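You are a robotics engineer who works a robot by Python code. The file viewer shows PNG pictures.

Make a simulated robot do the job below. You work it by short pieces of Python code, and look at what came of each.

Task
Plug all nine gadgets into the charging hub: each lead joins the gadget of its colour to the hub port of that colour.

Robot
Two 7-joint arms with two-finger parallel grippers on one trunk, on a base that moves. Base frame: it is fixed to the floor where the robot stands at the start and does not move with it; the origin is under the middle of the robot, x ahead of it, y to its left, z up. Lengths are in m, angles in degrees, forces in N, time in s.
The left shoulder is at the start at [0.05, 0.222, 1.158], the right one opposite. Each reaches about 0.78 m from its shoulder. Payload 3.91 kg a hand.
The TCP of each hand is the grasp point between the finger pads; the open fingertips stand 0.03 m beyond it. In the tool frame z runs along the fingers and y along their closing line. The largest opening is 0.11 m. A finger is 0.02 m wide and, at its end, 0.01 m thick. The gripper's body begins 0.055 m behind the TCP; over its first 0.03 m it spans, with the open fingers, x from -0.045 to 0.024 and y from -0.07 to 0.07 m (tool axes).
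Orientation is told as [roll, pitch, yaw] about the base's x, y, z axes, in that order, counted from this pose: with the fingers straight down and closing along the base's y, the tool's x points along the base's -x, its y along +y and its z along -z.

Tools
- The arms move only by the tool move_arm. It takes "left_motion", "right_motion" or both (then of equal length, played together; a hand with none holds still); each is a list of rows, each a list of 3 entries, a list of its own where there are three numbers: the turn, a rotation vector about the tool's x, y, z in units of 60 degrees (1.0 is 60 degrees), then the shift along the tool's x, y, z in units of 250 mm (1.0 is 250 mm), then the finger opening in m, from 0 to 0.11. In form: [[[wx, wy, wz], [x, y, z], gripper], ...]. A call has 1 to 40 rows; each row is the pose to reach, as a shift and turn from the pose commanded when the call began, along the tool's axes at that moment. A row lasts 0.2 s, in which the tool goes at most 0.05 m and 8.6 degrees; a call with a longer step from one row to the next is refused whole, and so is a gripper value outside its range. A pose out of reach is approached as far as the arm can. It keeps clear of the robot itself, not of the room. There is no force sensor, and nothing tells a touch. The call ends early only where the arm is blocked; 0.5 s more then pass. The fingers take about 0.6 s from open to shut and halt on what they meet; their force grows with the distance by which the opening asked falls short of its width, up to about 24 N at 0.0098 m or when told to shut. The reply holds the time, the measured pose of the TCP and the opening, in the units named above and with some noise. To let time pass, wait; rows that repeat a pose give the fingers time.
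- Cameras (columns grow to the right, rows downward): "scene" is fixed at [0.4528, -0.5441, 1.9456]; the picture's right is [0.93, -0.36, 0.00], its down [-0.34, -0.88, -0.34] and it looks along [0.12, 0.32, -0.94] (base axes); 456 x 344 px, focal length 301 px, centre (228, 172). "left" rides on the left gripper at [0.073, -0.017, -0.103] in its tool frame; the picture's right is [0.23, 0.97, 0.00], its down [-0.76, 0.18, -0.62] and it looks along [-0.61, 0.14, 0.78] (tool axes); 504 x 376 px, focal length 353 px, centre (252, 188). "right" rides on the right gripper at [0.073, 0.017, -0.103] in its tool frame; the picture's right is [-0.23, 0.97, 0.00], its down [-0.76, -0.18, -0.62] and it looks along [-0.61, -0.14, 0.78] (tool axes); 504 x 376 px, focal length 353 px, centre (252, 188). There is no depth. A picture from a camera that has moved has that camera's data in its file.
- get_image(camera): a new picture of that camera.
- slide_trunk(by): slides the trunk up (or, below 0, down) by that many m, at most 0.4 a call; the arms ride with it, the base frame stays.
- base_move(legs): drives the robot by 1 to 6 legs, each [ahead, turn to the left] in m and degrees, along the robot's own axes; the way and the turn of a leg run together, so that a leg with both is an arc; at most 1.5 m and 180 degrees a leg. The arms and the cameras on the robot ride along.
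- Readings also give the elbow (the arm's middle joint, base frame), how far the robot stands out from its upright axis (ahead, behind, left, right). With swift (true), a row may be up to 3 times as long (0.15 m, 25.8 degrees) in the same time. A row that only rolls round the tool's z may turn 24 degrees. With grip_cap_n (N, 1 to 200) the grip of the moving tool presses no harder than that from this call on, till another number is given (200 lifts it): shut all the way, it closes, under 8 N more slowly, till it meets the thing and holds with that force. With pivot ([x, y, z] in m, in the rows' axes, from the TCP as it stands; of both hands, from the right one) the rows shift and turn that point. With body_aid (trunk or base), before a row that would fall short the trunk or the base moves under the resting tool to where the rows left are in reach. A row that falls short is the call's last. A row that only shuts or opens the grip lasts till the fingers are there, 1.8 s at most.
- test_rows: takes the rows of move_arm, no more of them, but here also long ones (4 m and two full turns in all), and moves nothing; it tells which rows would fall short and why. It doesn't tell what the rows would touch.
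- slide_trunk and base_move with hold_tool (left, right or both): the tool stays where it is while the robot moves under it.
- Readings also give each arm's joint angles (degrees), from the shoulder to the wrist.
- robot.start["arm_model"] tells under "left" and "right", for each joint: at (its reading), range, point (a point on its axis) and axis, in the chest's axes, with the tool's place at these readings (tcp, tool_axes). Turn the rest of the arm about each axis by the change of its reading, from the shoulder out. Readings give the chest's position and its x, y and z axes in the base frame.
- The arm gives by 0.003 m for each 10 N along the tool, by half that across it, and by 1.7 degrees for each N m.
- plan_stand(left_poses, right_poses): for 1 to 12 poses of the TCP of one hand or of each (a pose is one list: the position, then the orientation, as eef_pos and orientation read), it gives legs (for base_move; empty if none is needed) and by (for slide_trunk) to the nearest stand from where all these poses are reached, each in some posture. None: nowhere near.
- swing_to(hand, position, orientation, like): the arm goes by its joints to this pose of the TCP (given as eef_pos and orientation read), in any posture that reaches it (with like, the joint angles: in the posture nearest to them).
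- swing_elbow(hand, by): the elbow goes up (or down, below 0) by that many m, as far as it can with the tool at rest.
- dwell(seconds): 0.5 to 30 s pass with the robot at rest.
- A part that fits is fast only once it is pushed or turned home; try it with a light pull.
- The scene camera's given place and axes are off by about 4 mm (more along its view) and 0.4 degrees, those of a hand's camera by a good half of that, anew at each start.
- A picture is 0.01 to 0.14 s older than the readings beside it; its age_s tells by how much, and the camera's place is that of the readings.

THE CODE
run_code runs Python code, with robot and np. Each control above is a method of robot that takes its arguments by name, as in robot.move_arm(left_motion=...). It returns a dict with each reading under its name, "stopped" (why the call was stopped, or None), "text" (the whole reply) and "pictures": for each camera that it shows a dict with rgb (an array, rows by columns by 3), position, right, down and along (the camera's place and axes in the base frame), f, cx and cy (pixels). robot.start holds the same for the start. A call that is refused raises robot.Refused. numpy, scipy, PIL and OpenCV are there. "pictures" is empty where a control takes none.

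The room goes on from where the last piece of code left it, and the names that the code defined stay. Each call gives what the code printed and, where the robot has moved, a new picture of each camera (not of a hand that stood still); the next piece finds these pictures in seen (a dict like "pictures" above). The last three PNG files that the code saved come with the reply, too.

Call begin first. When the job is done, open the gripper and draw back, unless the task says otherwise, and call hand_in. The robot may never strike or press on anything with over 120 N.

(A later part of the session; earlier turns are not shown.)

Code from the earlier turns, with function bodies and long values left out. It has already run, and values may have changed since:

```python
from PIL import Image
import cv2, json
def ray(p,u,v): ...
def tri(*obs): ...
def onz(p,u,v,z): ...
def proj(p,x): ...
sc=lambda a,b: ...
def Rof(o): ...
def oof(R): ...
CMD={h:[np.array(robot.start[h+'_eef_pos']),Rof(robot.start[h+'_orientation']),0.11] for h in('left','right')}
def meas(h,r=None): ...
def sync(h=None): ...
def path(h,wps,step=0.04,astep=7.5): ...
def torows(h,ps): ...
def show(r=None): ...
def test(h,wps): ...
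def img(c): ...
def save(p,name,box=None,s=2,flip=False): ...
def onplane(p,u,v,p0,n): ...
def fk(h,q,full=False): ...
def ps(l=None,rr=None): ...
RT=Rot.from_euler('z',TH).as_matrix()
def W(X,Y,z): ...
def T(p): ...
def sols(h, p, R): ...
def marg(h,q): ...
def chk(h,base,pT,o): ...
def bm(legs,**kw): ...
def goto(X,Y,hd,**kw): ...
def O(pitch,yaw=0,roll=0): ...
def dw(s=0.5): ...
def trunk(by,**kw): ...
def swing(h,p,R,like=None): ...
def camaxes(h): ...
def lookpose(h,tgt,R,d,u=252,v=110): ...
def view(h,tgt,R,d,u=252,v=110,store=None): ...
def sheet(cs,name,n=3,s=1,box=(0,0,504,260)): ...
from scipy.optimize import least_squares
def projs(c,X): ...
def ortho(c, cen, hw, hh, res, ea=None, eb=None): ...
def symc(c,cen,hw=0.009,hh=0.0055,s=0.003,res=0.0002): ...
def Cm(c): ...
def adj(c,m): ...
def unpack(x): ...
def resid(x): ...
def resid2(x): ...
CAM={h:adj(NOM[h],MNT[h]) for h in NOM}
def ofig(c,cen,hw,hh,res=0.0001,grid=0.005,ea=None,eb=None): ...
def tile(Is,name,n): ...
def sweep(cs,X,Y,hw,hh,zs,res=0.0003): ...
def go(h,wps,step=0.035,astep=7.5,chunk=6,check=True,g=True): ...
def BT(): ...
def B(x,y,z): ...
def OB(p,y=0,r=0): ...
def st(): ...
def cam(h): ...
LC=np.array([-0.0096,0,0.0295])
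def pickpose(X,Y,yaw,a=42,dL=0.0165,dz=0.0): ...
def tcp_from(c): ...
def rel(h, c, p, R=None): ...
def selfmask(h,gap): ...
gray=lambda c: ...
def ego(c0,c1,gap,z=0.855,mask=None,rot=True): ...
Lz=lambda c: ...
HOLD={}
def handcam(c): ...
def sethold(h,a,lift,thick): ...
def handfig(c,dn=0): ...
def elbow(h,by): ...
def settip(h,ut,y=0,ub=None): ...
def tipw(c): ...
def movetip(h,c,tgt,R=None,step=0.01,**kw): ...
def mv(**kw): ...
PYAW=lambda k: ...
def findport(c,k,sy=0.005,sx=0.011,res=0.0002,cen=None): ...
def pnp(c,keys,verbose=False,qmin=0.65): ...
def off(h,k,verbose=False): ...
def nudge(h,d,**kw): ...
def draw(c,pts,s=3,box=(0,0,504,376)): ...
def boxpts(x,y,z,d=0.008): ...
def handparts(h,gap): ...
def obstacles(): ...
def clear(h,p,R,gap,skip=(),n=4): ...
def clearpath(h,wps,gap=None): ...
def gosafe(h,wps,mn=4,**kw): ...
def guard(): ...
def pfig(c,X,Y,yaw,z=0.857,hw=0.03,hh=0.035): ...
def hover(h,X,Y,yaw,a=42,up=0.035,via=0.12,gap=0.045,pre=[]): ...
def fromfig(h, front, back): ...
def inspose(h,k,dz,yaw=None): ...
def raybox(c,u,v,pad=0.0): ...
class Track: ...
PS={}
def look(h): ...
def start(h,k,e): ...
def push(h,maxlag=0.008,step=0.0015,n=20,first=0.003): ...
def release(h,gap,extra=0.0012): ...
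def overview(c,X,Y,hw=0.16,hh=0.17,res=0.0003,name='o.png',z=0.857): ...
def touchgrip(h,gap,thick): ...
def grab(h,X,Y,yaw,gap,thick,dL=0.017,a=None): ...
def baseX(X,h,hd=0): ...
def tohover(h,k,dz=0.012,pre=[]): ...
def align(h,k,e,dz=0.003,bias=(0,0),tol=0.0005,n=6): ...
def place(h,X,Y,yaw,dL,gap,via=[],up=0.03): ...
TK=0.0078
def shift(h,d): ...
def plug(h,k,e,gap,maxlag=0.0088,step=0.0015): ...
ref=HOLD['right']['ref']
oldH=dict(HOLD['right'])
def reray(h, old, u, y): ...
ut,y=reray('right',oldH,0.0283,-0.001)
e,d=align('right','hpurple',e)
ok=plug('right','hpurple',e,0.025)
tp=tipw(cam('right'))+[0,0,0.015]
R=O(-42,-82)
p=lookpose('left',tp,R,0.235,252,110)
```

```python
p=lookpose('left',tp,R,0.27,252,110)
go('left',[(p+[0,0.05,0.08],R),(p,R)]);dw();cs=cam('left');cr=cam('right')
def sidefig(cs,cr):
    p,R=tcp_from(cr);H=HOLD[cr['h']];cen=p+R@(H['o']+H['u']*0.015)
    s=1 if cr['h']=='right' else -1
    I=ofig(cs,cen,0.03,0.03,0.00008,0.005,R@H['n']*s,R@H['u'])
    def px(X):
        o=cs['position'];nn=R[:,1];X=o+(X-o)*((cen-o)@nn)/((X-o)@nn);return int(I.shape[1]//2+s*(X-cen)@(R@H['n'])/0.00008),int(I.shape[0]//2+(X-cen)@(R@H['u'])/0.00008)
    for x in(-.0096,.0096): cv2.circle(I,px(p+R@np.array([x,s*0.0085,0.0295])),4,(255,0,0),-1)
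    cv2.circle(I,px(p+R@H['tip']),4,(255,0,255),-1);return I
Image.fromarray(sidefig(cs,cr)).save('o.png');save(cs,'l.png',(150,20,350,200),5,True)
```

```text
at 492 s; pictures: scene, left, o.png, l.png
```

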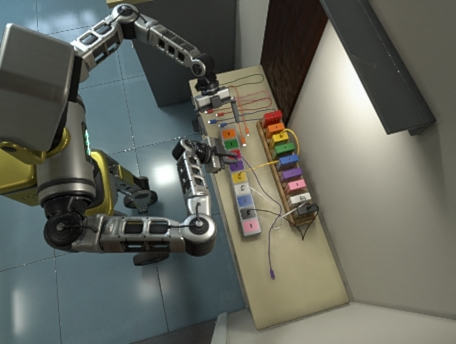

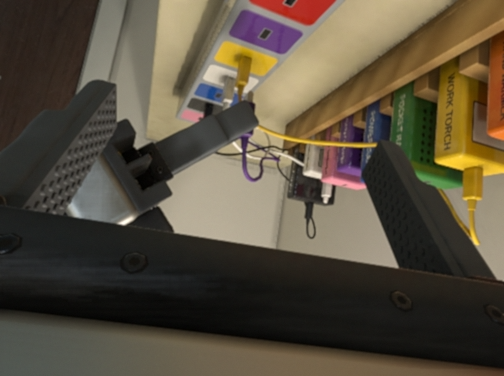

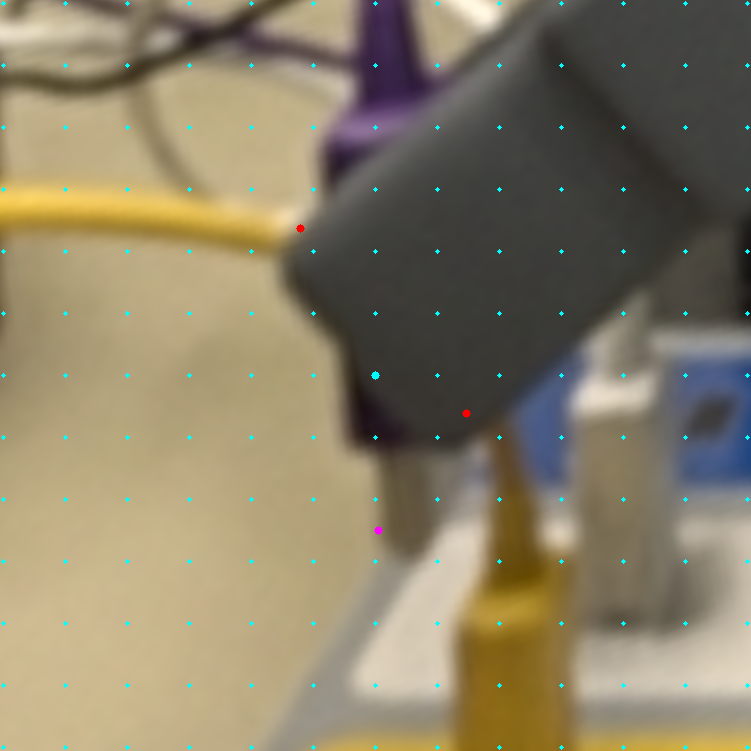

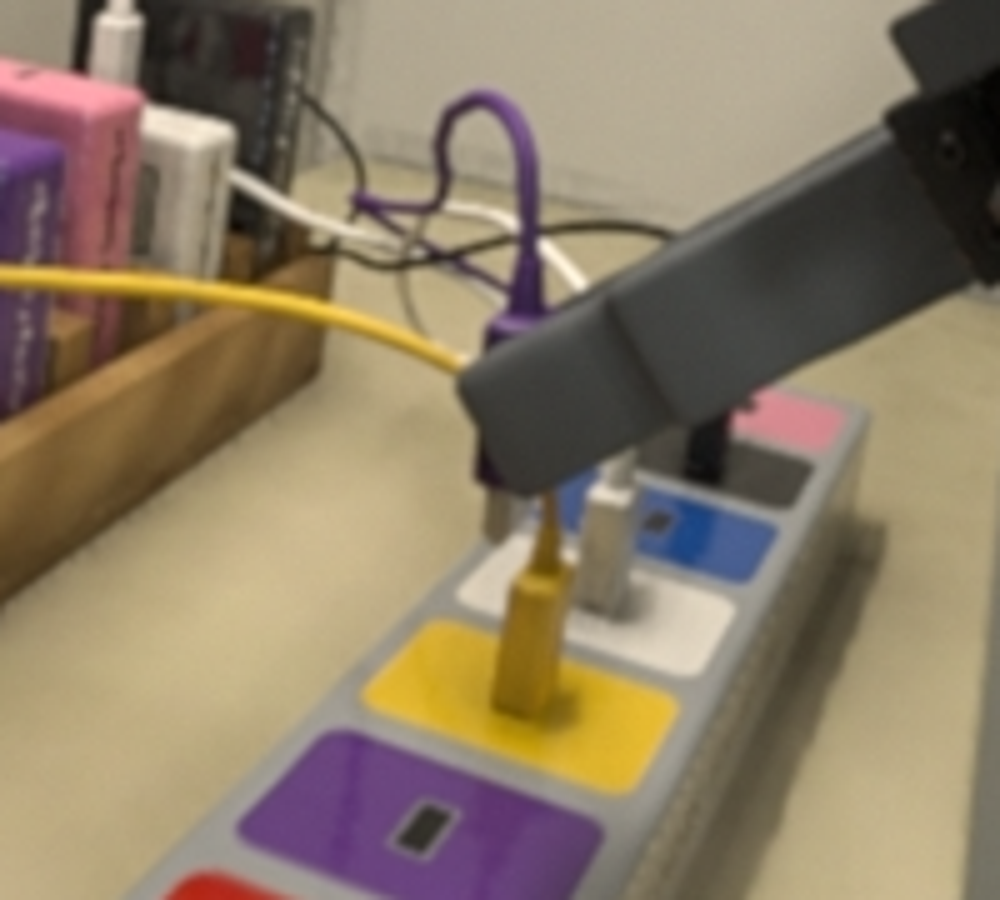

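```python
def retilt(h,dn,da):
    H=HOLD[h];o=CAM[h]['position'];X=o+(H['tip']-o)*((H['o']+H['n']*dn-o)@H['n'])/((H['tip']-o)@H['n'])
    a=H['a']-da;a_=np.radians(a);dep=H['ut']-H['ub']
    H['a']=a;H['u']=np.array([np.cos(a_),0,np.sin(a_)]);H['n']=np.array([np.sin(a_),0,-np.cos(a_)])
    H['ut']=(X-LC)@H['u'];H['o']=X-H['u']*H['ut'];H['o'][1]=0;H['tip']=X;H['ub']=H['ut']-dep;print(H['ut'],H['ub'])
retilt('right',0.0028,4.8)
go('left',[(p+[0,0.08,0.08],R),(W(0.50,0.2,1.17),O(0))])
e=tohover('right','hpurple')
e,d=align('right','hpurple',e)
def plug(h,k,e,gap,maxlag=0.0088,step=0.0015):
    start(h,k,e);S=PS[h];depth=HOLD[h]['ut']-HOLD[h]['ub']
    for i in range(20):
        s=0.0025 if (i==0 and S['d'][2]>0.002) else step
        lat=-0.6*S['d'][:2] if S['d'][2]>-0.001 else np.zeros(2)
        nudge(h,[lat[0],lat[1],-s]);S['zc']-=s;d=look(h);lag=d[2]-S['zc']
        if lag>(0.0045 if d[2]>-0.0008 else 0.0058 if d[2]>-0.0019 else maxlag): break
    ok=d[2]<-(depth-0.0008);print('depth',round(-d[2]*1e3,2),'of',round(depth*1e3,1),'lag',round(lag*1e3,1),ok)
    if ok: release(h,gap,0)
    else: sheet([S['log'][0],S['log'][len(S['log'])//2],S['log'][-1]],'r.png',3,4,(190,50,320,180))
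    return ok
ok=plug('right','hpurple',e,0.025)
```

```text
0.027284751139402288 0.018184751139402287
seated clearance [(3.0, 'fing', 'hub'), (14.5, 'fing', 'plughyellow'), (43.0, 'fing', 'table'), (57.6, 'fing', 'plughwhite')]
hgreen [-2.9 -0.9  0. ] 0.89
hred [-2.9 -0.2  0. ] 0.66
hpurple [-2.7  0.5  0. ] 0.83
  tip [-0.36  0.66 11.88] ori [ -0.3 -52.7  -3.2] [('hgreen', 0.02), ('hred', 0.06), ('hpurple', 0.04)]
left [0.4993 0.1988 1.1691] [ 0.1 -0.1  0. ] 0.11 [109.0, 64.2, -88.4, 117.0, 106.0, -102.8, 54.7] elb [0.3198 0.4176 1.2909]
right [ 0.6225 -0.1048  0.9407] [ -0.2 -52.7  -3.3] 0.0149 [78.8, 17.3, -114.5, 103.7, 18.3, -80.4, 112.4] elb [ 0.4656 -0.3571  1.1771]
base [ 0.1316 -0.0622  0.    ] chest z 1.2411 t 498.5
  tip [ 0.98 -0.77  4.49] ori [  0.  -53.1  -3.2] [('hgreen', 0.03), ('hred', 0.02), ('hpurple', 0.02)]
  tip [-0.14 -0.39  3.46] ori [  0.1 -52.9  -3.2] [('hgreen', 0.05), ('hred', 0.06)]
  cmd 1.0 tip [ 0.47 -0.42  0.22] ori [  0.1 -53.   -3.2] 122
  cmd -0.5 tip [ 0.41 -0.36 -0.47] ori [  0.1 -53.1  -3.3] 102
  cmd -2.0 tip [ 0.32 -0.22 -1.28] ori [  0.1 -53.2  -3.3] 121
  cmd -3.5 tip [ 0.35 -0.15 -2.13] ori [  0.1 -53.3  -3.3] 107
  cmd -5.0 tip [ 0.28 -0.38 -2.74] ori [  0.1 -53.5  -3.3] 89
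  cmd -6.5 tip [ 0.31 -0.18 -3.16] ori [  0.1 -53.5  -3.4] 99
  cmd -8.0 tip [ 0.41 -0.18 -4.24] ori [  0.  -53.7  -3.4] 96
  cmd -9.5 tip [ 0.26 -0.32 -4.7 ] ori [ -0.1 -53.7  -3.4] 83
  cmd -11.0 tip [ 0.36 -0.35 -7.  ] ori [ -0.1 -53.7  -3.4] 83
  cmd -12.5 tip [ 0.4  -0.25 -8.79] ori [ -0.1 -53.7  -3.4] 73
  cmd -14.0 tip [ 0.47 -0.28 -9.22] ori [ -0.1 -53.7  -3.4] 60
  cmd -15.5 tip [ 0.49 -0.26 -9.19] ori [ -0.1 -54.   -3.4] 62
  cmd -17.0 tip [ 0.64  0.05 -9.19] ori [ -0.1 -54.1  -3.6] 73
  cmd -18.5 tip [ 0.57 -0.24 -9.14] ori [  0.1 -54.3  -3.6] 78
depth 9.14 of 9.1 lag 9.4 True
  cmd -11.3 tip [ 0.55  0.05 -9.32] ori [ -0.1 -53.9  -3.5] 70
at 512 s; pictures: scene, right, left, o.png, r.png
```

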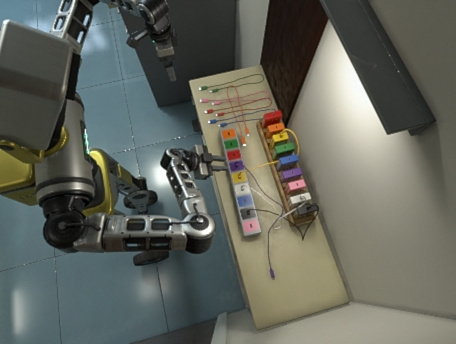

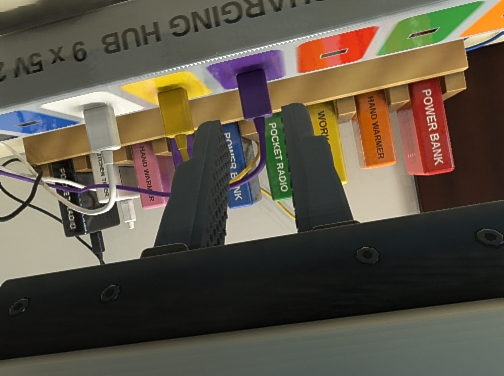

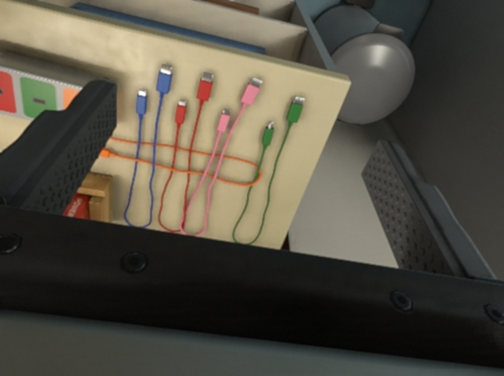

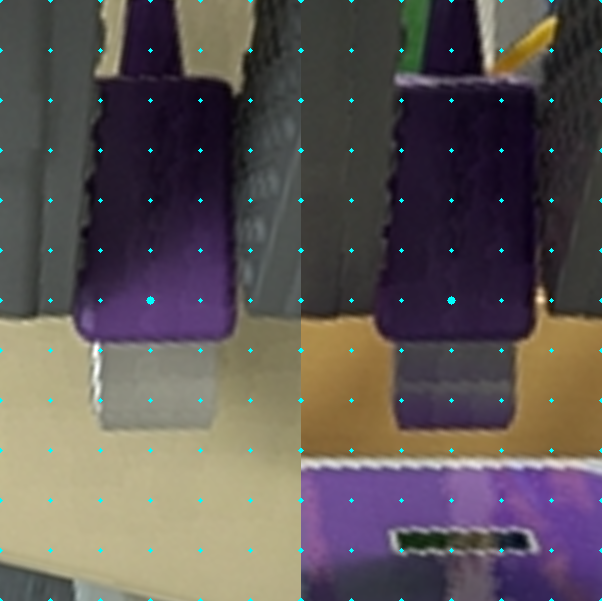

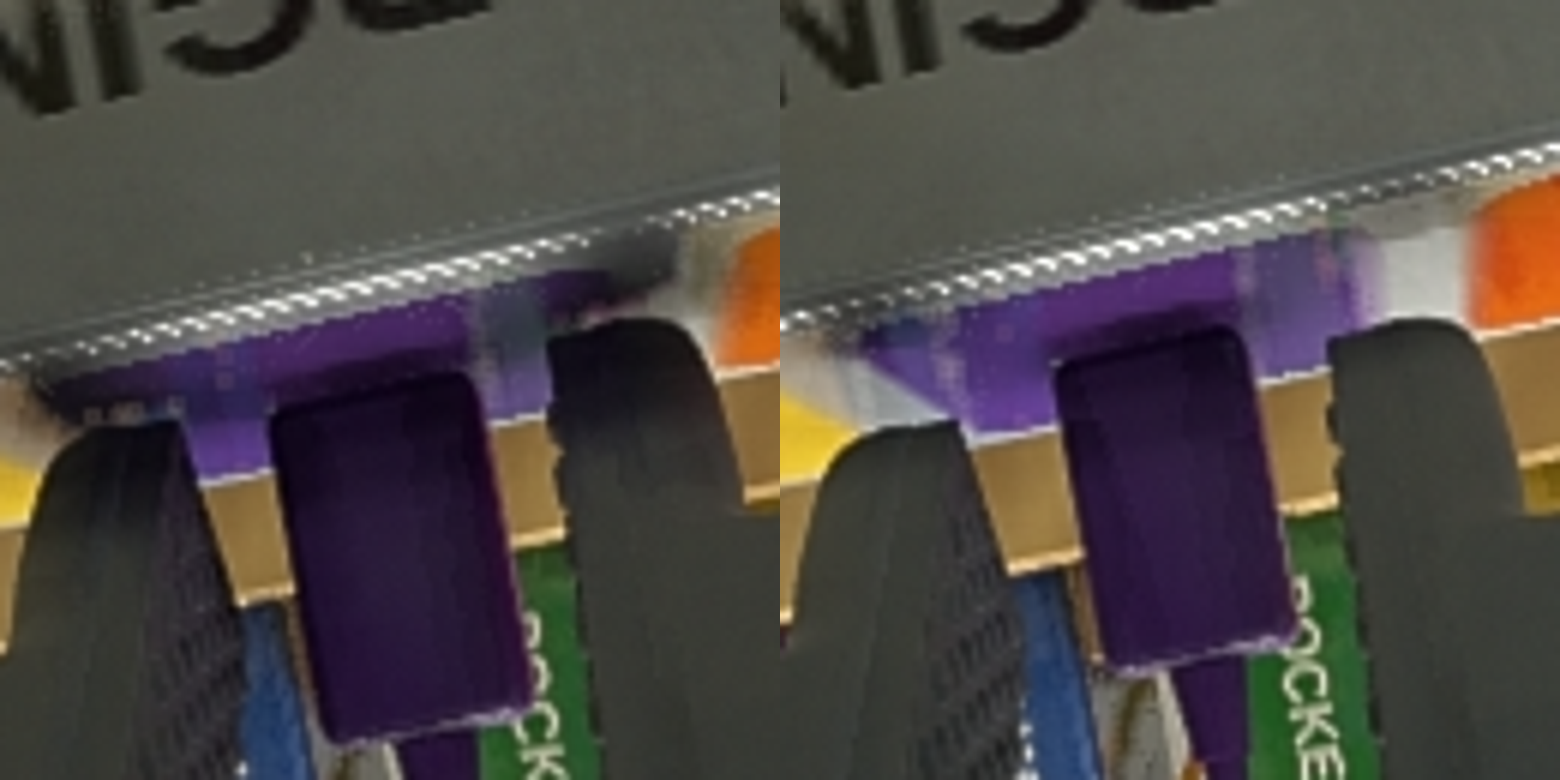

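```python
gosafe('right',[(W(0.59,-0.13,1.04),O(-35)),(W(0.60,-0.36,1.08),O(0))])
baseX(0.268,'right')
gosafe('right',[(W(0.66,-0.47,1.08),O(15,10),0.11)]);dw();c=cam('right');overview(c,0.70,-0.47,0.13,0.11)
```

```text
at 520 s; pictures: scene, right, left, o.png
```

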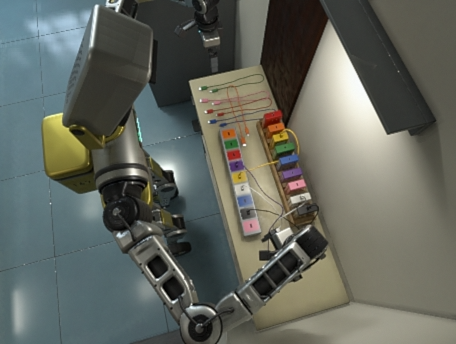

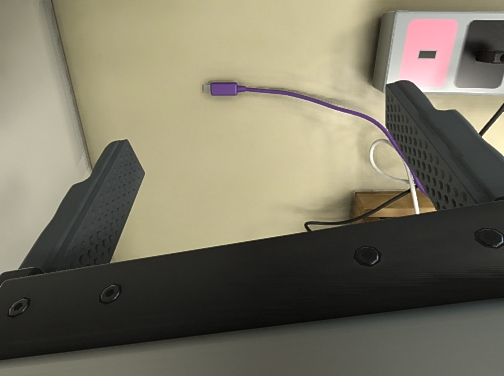

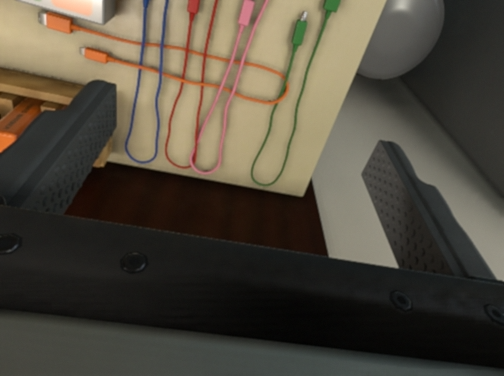

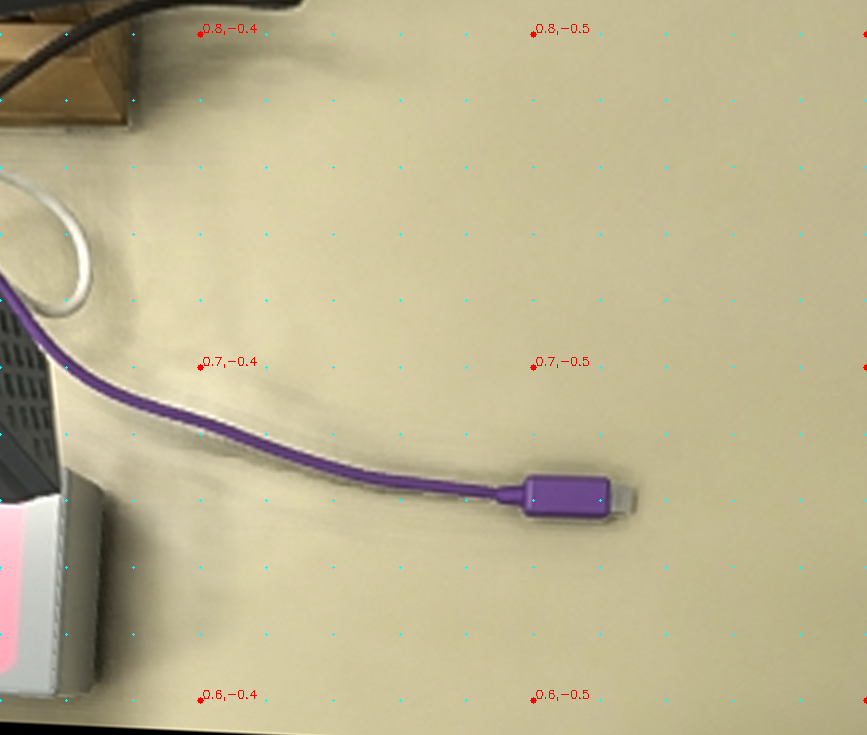

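```python
hover('right',0.6607,-0.523,88)
```

```text
grasp clearance [(36.4, 'box', 'hub'), (38.4, 'box', 'table'), (47.7, 'flange', 'hub'), (53.2, 'rail', 'table')]
left [0.6365 0.2004 1.1679] [ 0.1 -0.1 -0.1] 0.11 [111.8, 63.8, -89.9, 116.1, 107.4, -103.2, 54.5] elb [0.4562 0.416  1.2903]
right [ 0.659  -0.4922  0.9145] [-0.2 42.1 87.8] 0.0448 [85.8, 58.6, -119.5, 102.8, 53.6, -92.7, -33.3] elb [ 0.4854 -0.5351  1.2089]
base [ 0.2707 -0.0653 -0.2   ] chest z 1.2327 t 524.7
at 525 s; pictures: scene, right, o.png
```

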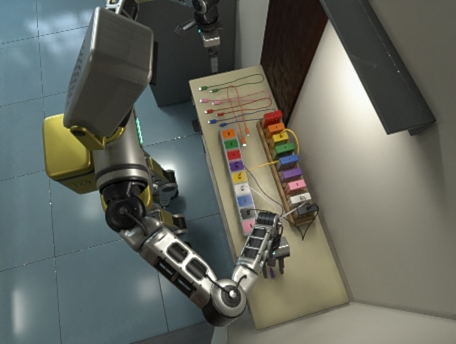

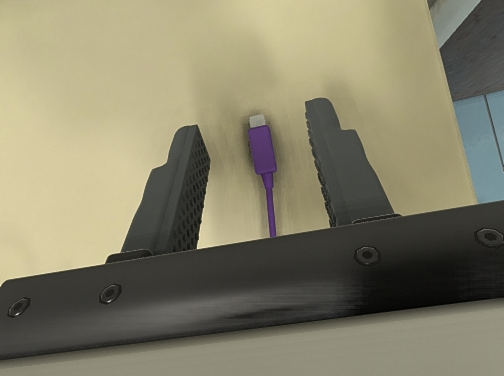

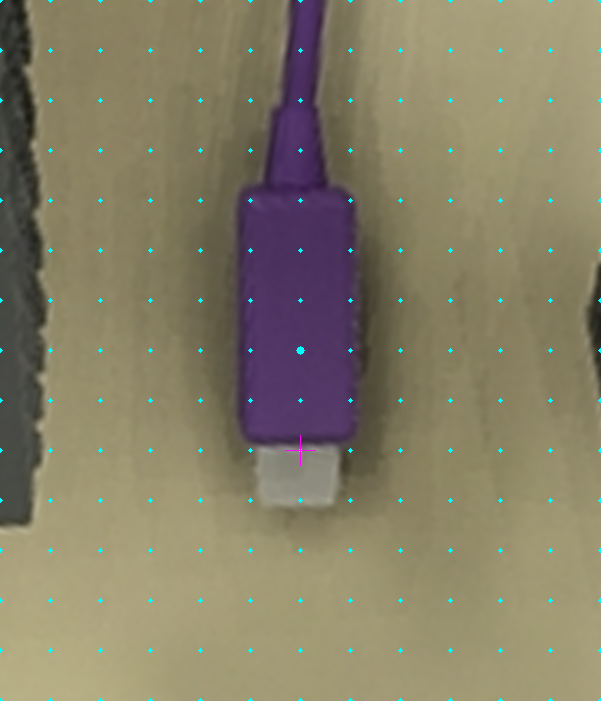

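```python
def ego(c0,c1,gap,z=0.855,mask=None,rot=True):
    m=selfmask(c0['h'],gap)
    f=cv2.goodFeaturesToTrack(gray(c0),150,0.02,5,mask=m)[:,0]
    X=np.array([onz(c0,u+.5,v+.5,z) for u,v in f]);XT=X@RT
    ok=(XT[:,0]>0.552)&~((XT[:,0]>0.59)&(XT[:,0]<0.70)&(XT[:,1]>-0.385)&(XT[:,1]<0.08))&(XT[:,1]>-0.665)&(XT[:,1]<0.34)
    f=f[ok];X=X[ok]
    if len(f)<6: return c1,0
    g=(projs(c1,X)-.5).astype(np.float32)
    g,s,e=cv2.calcOpticalFlowPyrLK(gray(c0),gray(c1),f,g,winSize=(13,13),maxLevel=1,flags=cv2.OPTFLOW_USE_INITIAL_FLOW)
    s=s[:,0]>0
    def fn(m):
        r=(projs(adj(c1,m),X[s])-g[s]-.5).ravel()/.3
        return np.r_[np.sign(r)*np.sqrt(np.log1p(r*r)),m[:3]/0.0008,m[3:]/0.0015]
    so=least_squares(fn,np.zeros(6),x_scale=1e-3);return adj(c1,so.x),s.sum()
grab('right',*fromfig('right',(298,445),(297,187)),0.021,TK,dL=0.018)
```

```text
[ 0.6605 -0.5225 88.2221] [(34.9, 'box', 'hub'), (38.4, 'box', 'table'), (46.6, 'flange', 'hub'), (53.2, 'rail', 'table')]
descent [854.  853.8 853.  851.6 851.2 850.6 850.8 850.9 850.6] 47
gap 0.0108 lift 0 a 42.36656709695837 ori [-0.0402 42.3658 82.1437]
gap 0.0108
at 533 s; pictures: scene, right, o.png
```

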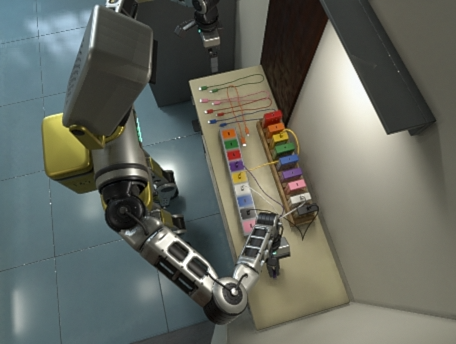

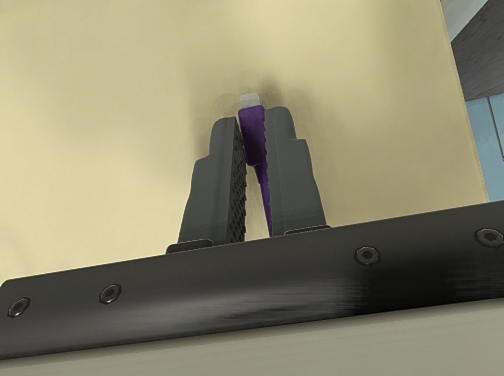

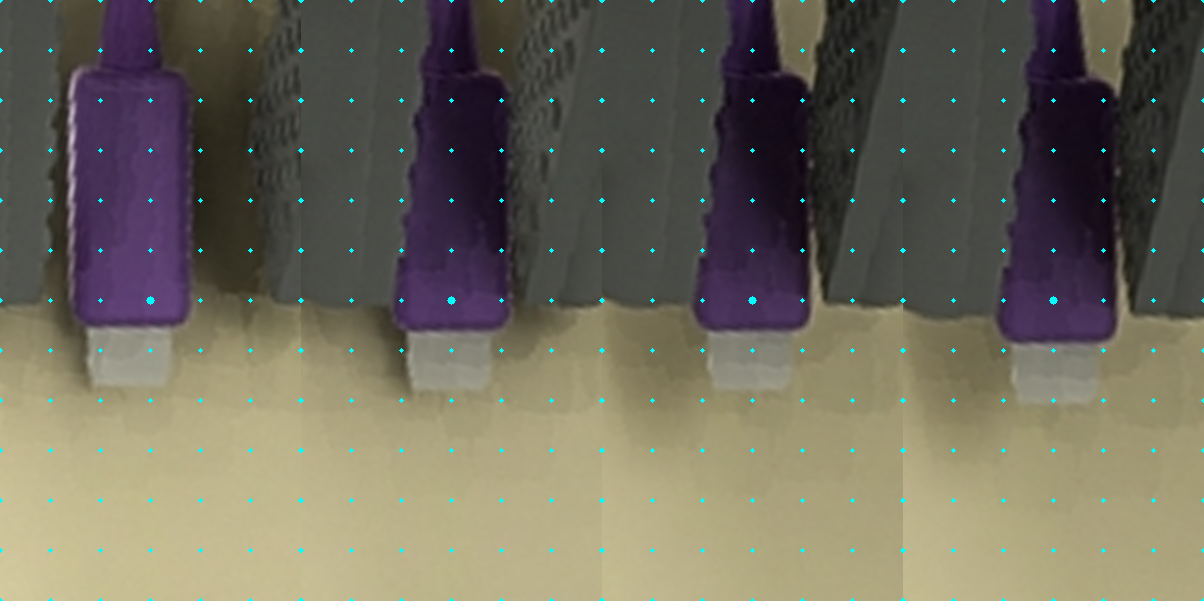

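```python
settip('right',0.0250,-0.0002,0.0182)
e=tohover('right','gpurple',pre=[(W(0.66,-0.47,1.03),O(30,70)),(W(0.68,-0.33,1.08),O(0,25)),(W(0.68,-0.21,1.07),O(-22,0)),(W(0.74,-0.21,1.06),O(-44,0))])
e,d=align('right','gpurple',e)
save(e,'r.png',(20,0,500,200),3,True)
```

```text
seated clearance [(1.8, 'fing', 'gpurple'), (5.8, 'fing', 'gblue'), (12.4, 'fing', 'gpink'), (44.1, 'cam', 'plughyellow')]
ggreen [1.5 0.7 0. ] 0.84
gblue [1.4 0.2 0. ] 0.81
gpurple [ 0.2 -0.2  0. ] 0.86
gpink [-0.1 -0.4  0. ] 0.93
  tip [-0.04  0.22 11.36] ori [ -0.2 -47.7   0. ] [('ggreen', 0.07), ('gblue', 0.22), ('gpurple', 0.04), ('gpink', 0.06)]
left [0.6354 0.1981 1.1691] [ 0.1 -0.1 -0.1] 0.11 [112.1, 63.6, -89.9, 115.9, 107.7, -103.4, 54.4] elb [0.4607 0.4162 1.2877]
right [ 0.7986 -0.2084  1.003 ] [  0.  -47.9  -0.1] 0.0108 [86.4, 40.4, -105.3, 111.5, 30.6, -67.1, 90.2] elb [ 0.5542 -0.4682  1.2082]
base [ 0.2706 -0.0654 -0.2   ] chest z 1.2294 t 541.5
  tip [ 0.78 -0.17  3.94] ori [ -0.2 -47.7  -0.5] [('ggreen', 0.06), ('gblue', 0.24), ('gpurple', 0.03), ('gpink', 0.06)]
  tip [-0.18  0.15  3.92] ori [ -0.2 -47.6  -0.4] [('ggreen', 0.06), ('gblue', 0.25), ('gpurple', 0.06), ('gpink', 0.06)]
at 544 s; pictures: scene, right, o.png, r.png
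```

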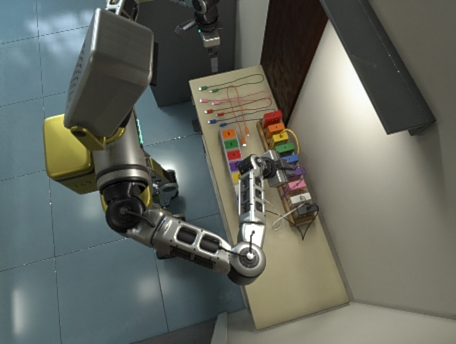

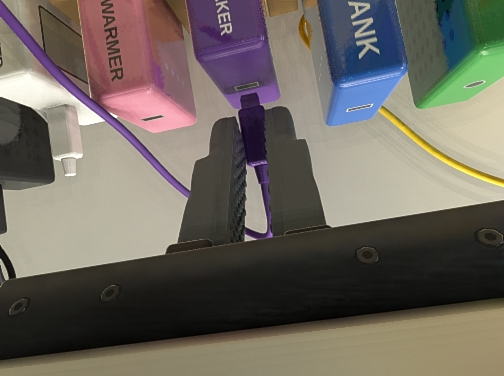

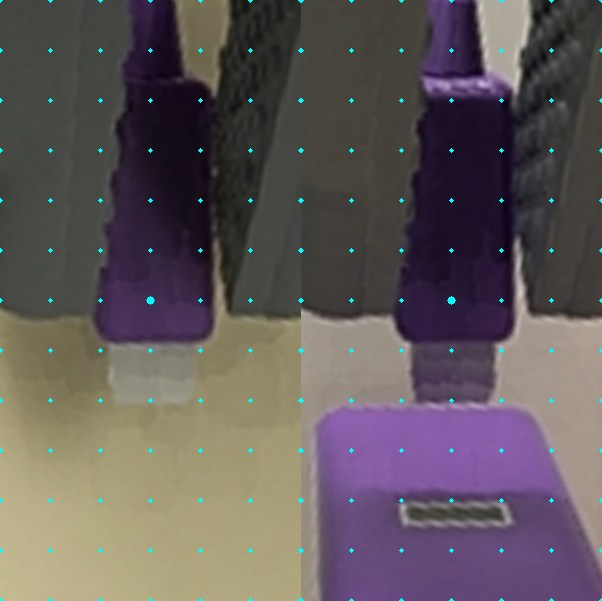

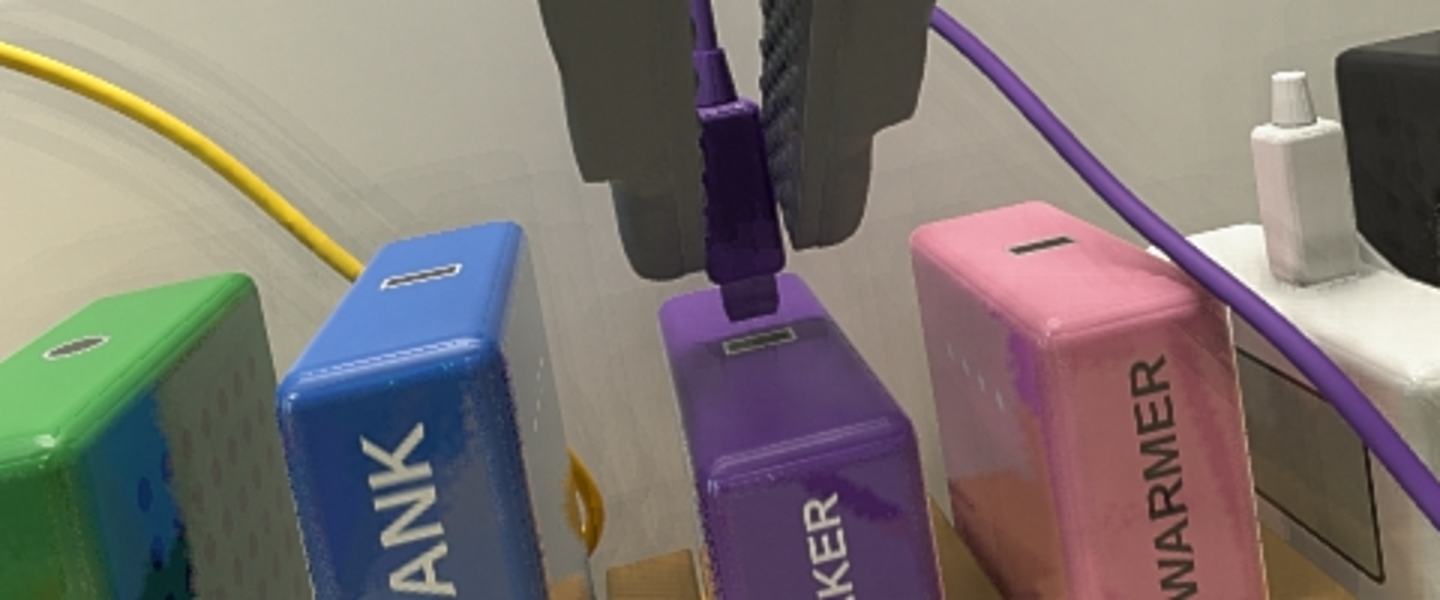

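```python
ok=plug('right','gpurple',e,0.019,step=0.0013)
if ok:
    gosafe('right',[(W(0.72,-0.21,1.10),O(-30)),(W(0.68,-0.24,1.15),O(0),0.11)]);dw();c=cam('right');save(c,'a.png',(0,0,504,260),2.5,True)
```

```text
cmd 1.4 tip [ 0.14 -0.15  0.65] ori [ -0.3 -47.7  -0.4] 116
  cmd 0.1 tip [ 0.1  -0.09  0.48] ori [ -0.2 -47.6  -0.4] 83
  cmd -1.2 tip [ 0.07  0.39 -0.37] ori [ -0.3 -47.8  -0.4] 89
  cmd -2.5 tip [ 0.09  0.53 -0.92] ori [ -0.3 -47.8  -0.4] 90
  cmd -3.8 tip [ 0.1   0.38 -0.99] ori [ -0.2 -47.8  -0.4] 72
  cmd -5.1 tip [ 0.13  0.34 -1.07] ori [ -0.1 -48.2  -0.5] 85
  cmd -6.4 tip [ 0.11  0.33 -2.06] ori [ -0.1 -48.2  -0.4] 67
  cmd -7.7 tip [ 0.12  0.31 -2.16] ori [ -0.2 -48.1  -0.5] 93
  cmd -9.0 tip [ 0.18  0.3  -2.51] ori [ -0.2 -48.   -0.4] 95
  cmd -10.3 tip [ 0.12  0.39 -2.62] ori [ -0.3 -48.5  -0.4] 67
  cmd -11.6 tip [ 0.19  0.14 -6.11] ori [ -0.3 -48.5  -0.2] 56
  cmd -12.9 tip [ 0.25  0.16 -6.24] ori [ -0.3 -48.4  -0.3] 67
  cmd -14.2 tip [ 0.27  0.12 -6.25] ori [ -0.4 -48.5  -0.3] 68
  cmd -15.5 tip [ 0.22  0.31 -6.53] ori [ -0.4 -48.4  -0.4] 40
depth 6.53 of 6.8 lag 8.9 True
  cmd -8.7 tip [ 0.16  0.14 -6.35] ori [ -0.4 -48.3  -0.3] 64
at 557 s; pictures: scene, right, r.png, a.png
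```

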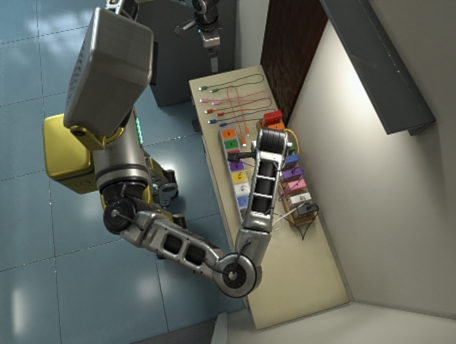

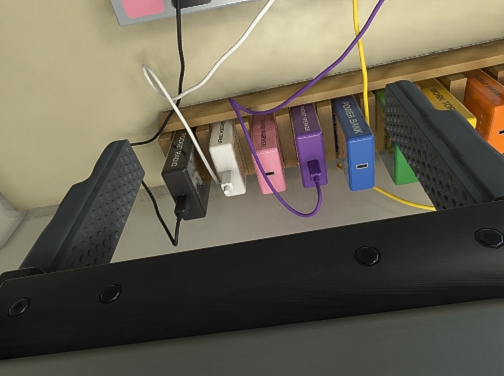

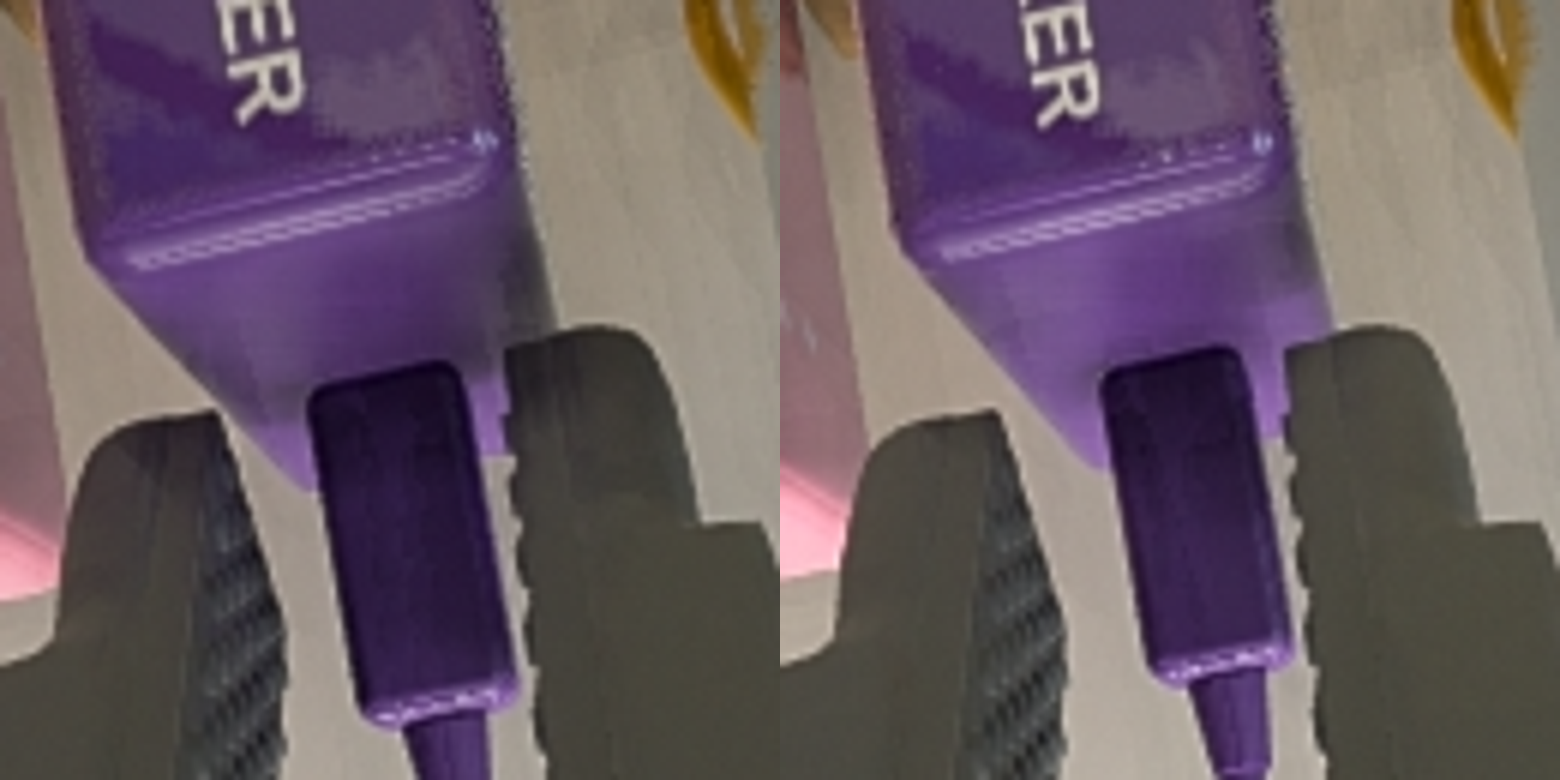

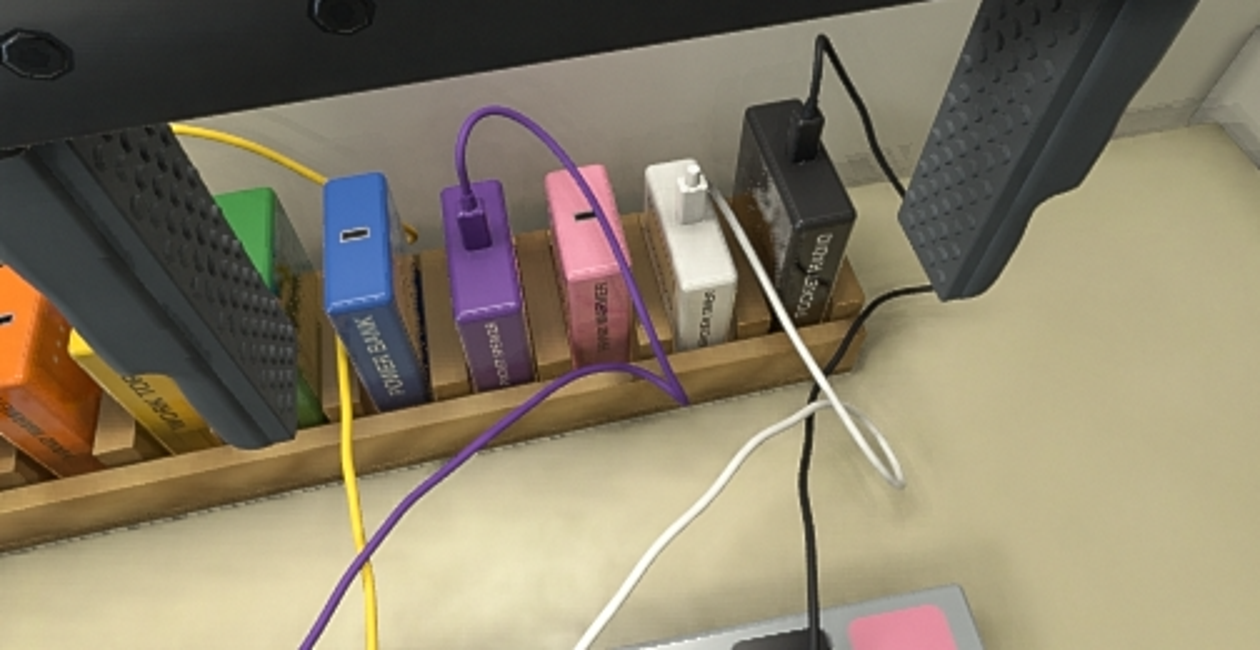

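```python
go('right',[(W(0.62,-0.33,1.17),O(0),0.03)])
gosafe('left',[(W(0.69,0.13,1.08),O(22),0.11)]);dw();c=cam('left');overview(c,0.71,0.13,0.2,0.14,0.00028);st()
```

```text
left [0.6897 0.1305 1.0828] [-0.1 22.  -0. ] 0.11 [97.6, 40.3, -95.7, 89.4, 112.8, -103.6, 50.7] elb [0.5581 0.3345 1.2615]
right [ 0.6192 -0.3283  1.1715] [ 0.1 -0.1  0.1] 0.0299 [110.0, 65.2, -85.9, 119.1, 108.6, -105.0, 56.6] elb [ 0.4472 -0.5475  1.2824]
base [ 0.2707 -0.0653 -0.2   ] chest z 1.2296 t 561.0
at 561 s; pictures: scene, right, left, o.png
```

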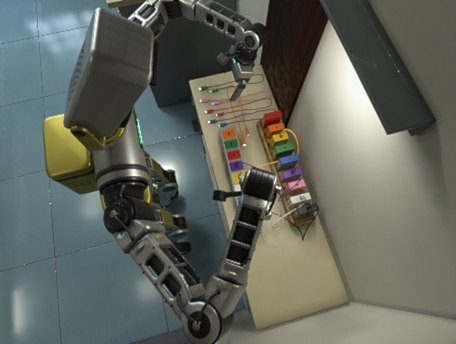

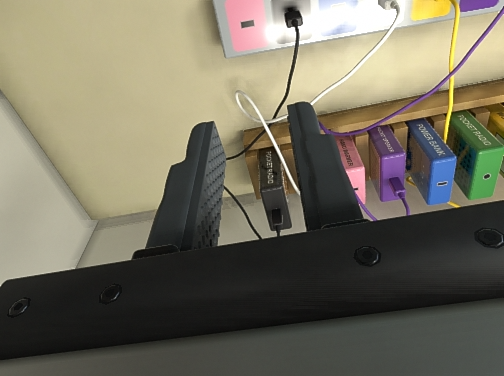

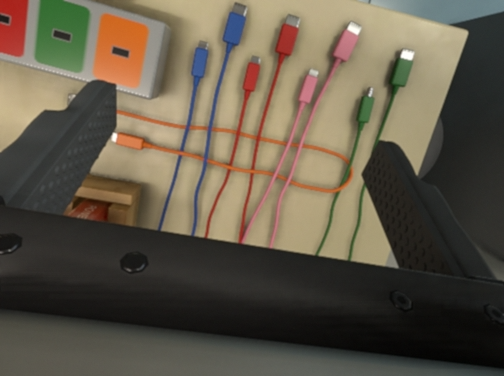

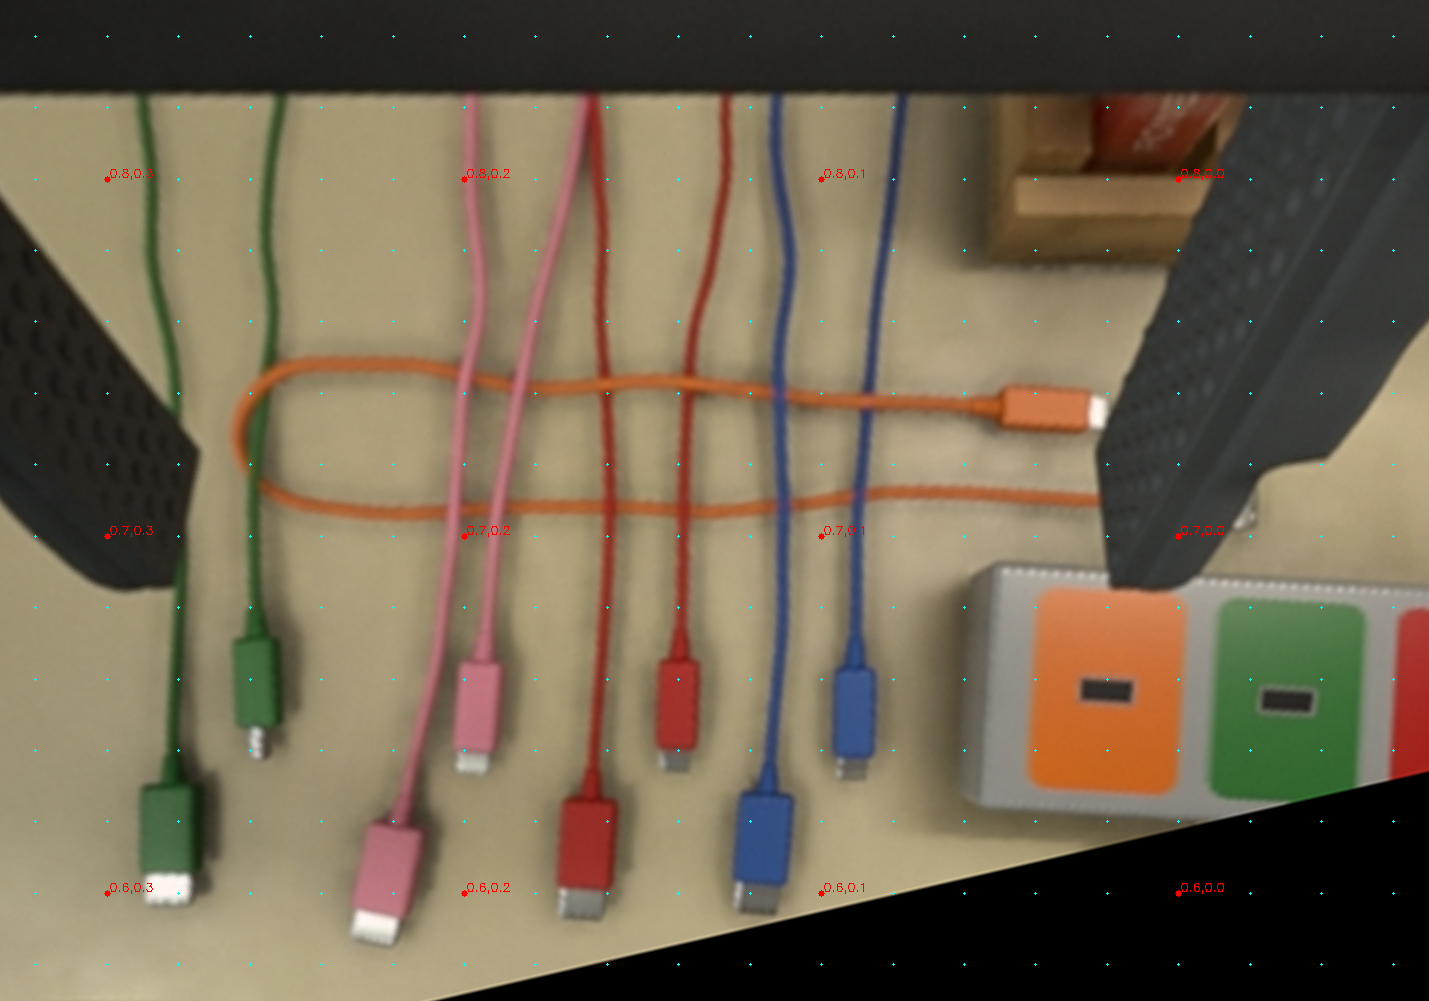

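```python
hover('left',0.7353,0.0245,88,via=0.14,gap=0.036,pre=[(W(0.70,0.12,1.06),O(35,60),0.036)])
```

```text
grasp clearance [(8.6, 'fing', 'rack'), (19.4, 'fing', 'hub'), (24.0, 'fing', 'gred'), (33.9, 'rail', 'gred')]
left [0.7357 0.0529 0.9156] [-0.2 42.  88.1] 0.0356 [75.7, 44.9, -101.1, 86.2, 124.0, -46.0, 107.6] elb [0.5358 0.3524 1.1636]
right [ 0.6192 -0.3282  1.1715] [ 0.1 -0.1  0.1] 0.0299 [111.5, 64.8, -86.4, 118.5, 109.5, -105.5, 56.5] elb [ 0.4513 -0.5504  1.2795]
base [ 0.2706 -0.0654 -0.2   ] chest z 1.2242 t 566.1
at 566 s; pictures: scene, left, o.png
```

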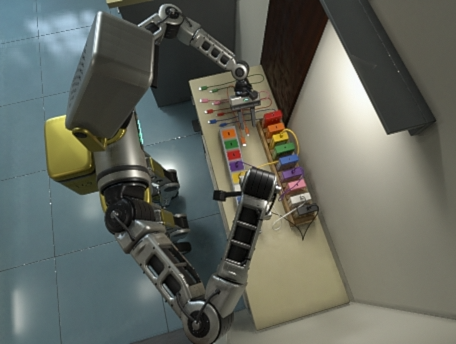

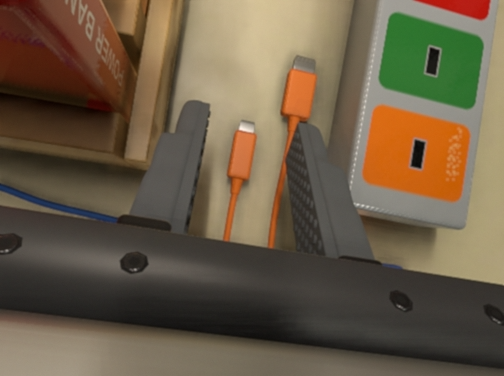

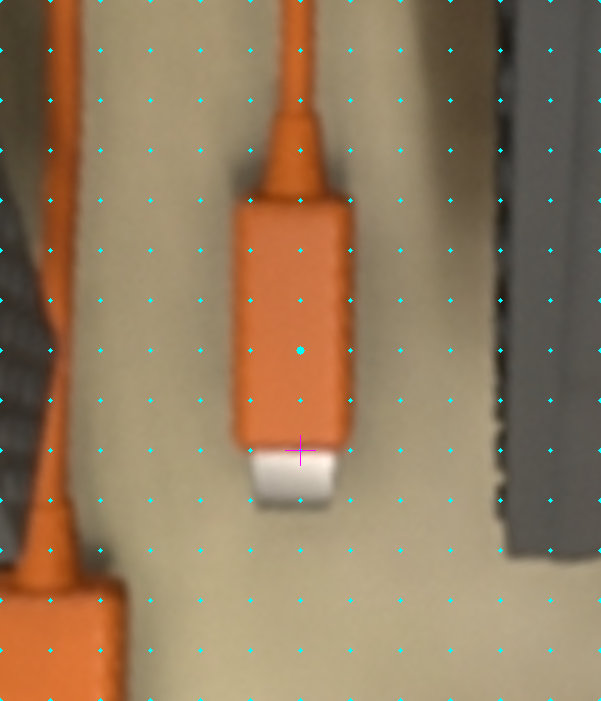

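```python
_ec={}
def ego(c0,c1,gap,z=0.855,mask=None,rot=True):
    if _ec.get('c') is not c0:
        m=selfmask(c0['h'],gap);f=cv2.goodFeaturesToTrack(gray(c0),120,0.02,5,mask=m)[:,0];F=[];X=[]
        for u,v in f:
            x,on=raybox(c0,u+.5,v+.5)
            if x is None:
                x=onz(c0,u+.5,v+.5,z);t=T(x)
                if not(t[0]>0.552 and -0.665<t[1]<0.34):continue
            F.append((u,v));X.append(x)
        _ec.update(c=c0,f=np.array(F,np.float32),X=np.array(X))
    f,X=_ec['f'],_ec['X']
    if len(f)<6: return c1,0
    g=(projs(c1,X)-.5).astype(np.float32)
    g,s,e=cv2.calcOpticalFlowPyrLK(gray(c0),gray(c1),f,g,winSize=(13,13),maxLevel=1,flags=cv2.OPTFLOW_USE_INITIAL_FLOW)
    s=s[:,0]>0
    def fn(m):
        r=(projs(adj(c1,m),X[s])-g[s]-.5).ravel()/.3
        return np.r_[np.sign(r)*np.sqrt(np.log1p(r*r)),m[:3]/0.0008,m[3:]/0.0015]
    so=least_squares(fn,np.zeros(6),x_scale=1e-3);return adj(c1,so.x),s.sum()
grab('left',*fromfig('left',(293,450),(294,198)),0.020,TK,dL=0.018)
```

```text
[ 0.7346  0.0245 87.7726] [(11.2, 'fing', 'rack'), (20.8, 'fing', 'hub'), (26.9, 'fing', 'gred'), (35.2, 'rail', 'gred')]
descent [852.9 851.9 851.1 850.3 850.6 850.5] 82
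gap 0.0111 lift 5.9358797197317514e-05 a 41.87698185991517 ori [-0.0064 41.8756 81.3493]
gap 0.0111
at 574 s; pictures: scene, left, o.png
```

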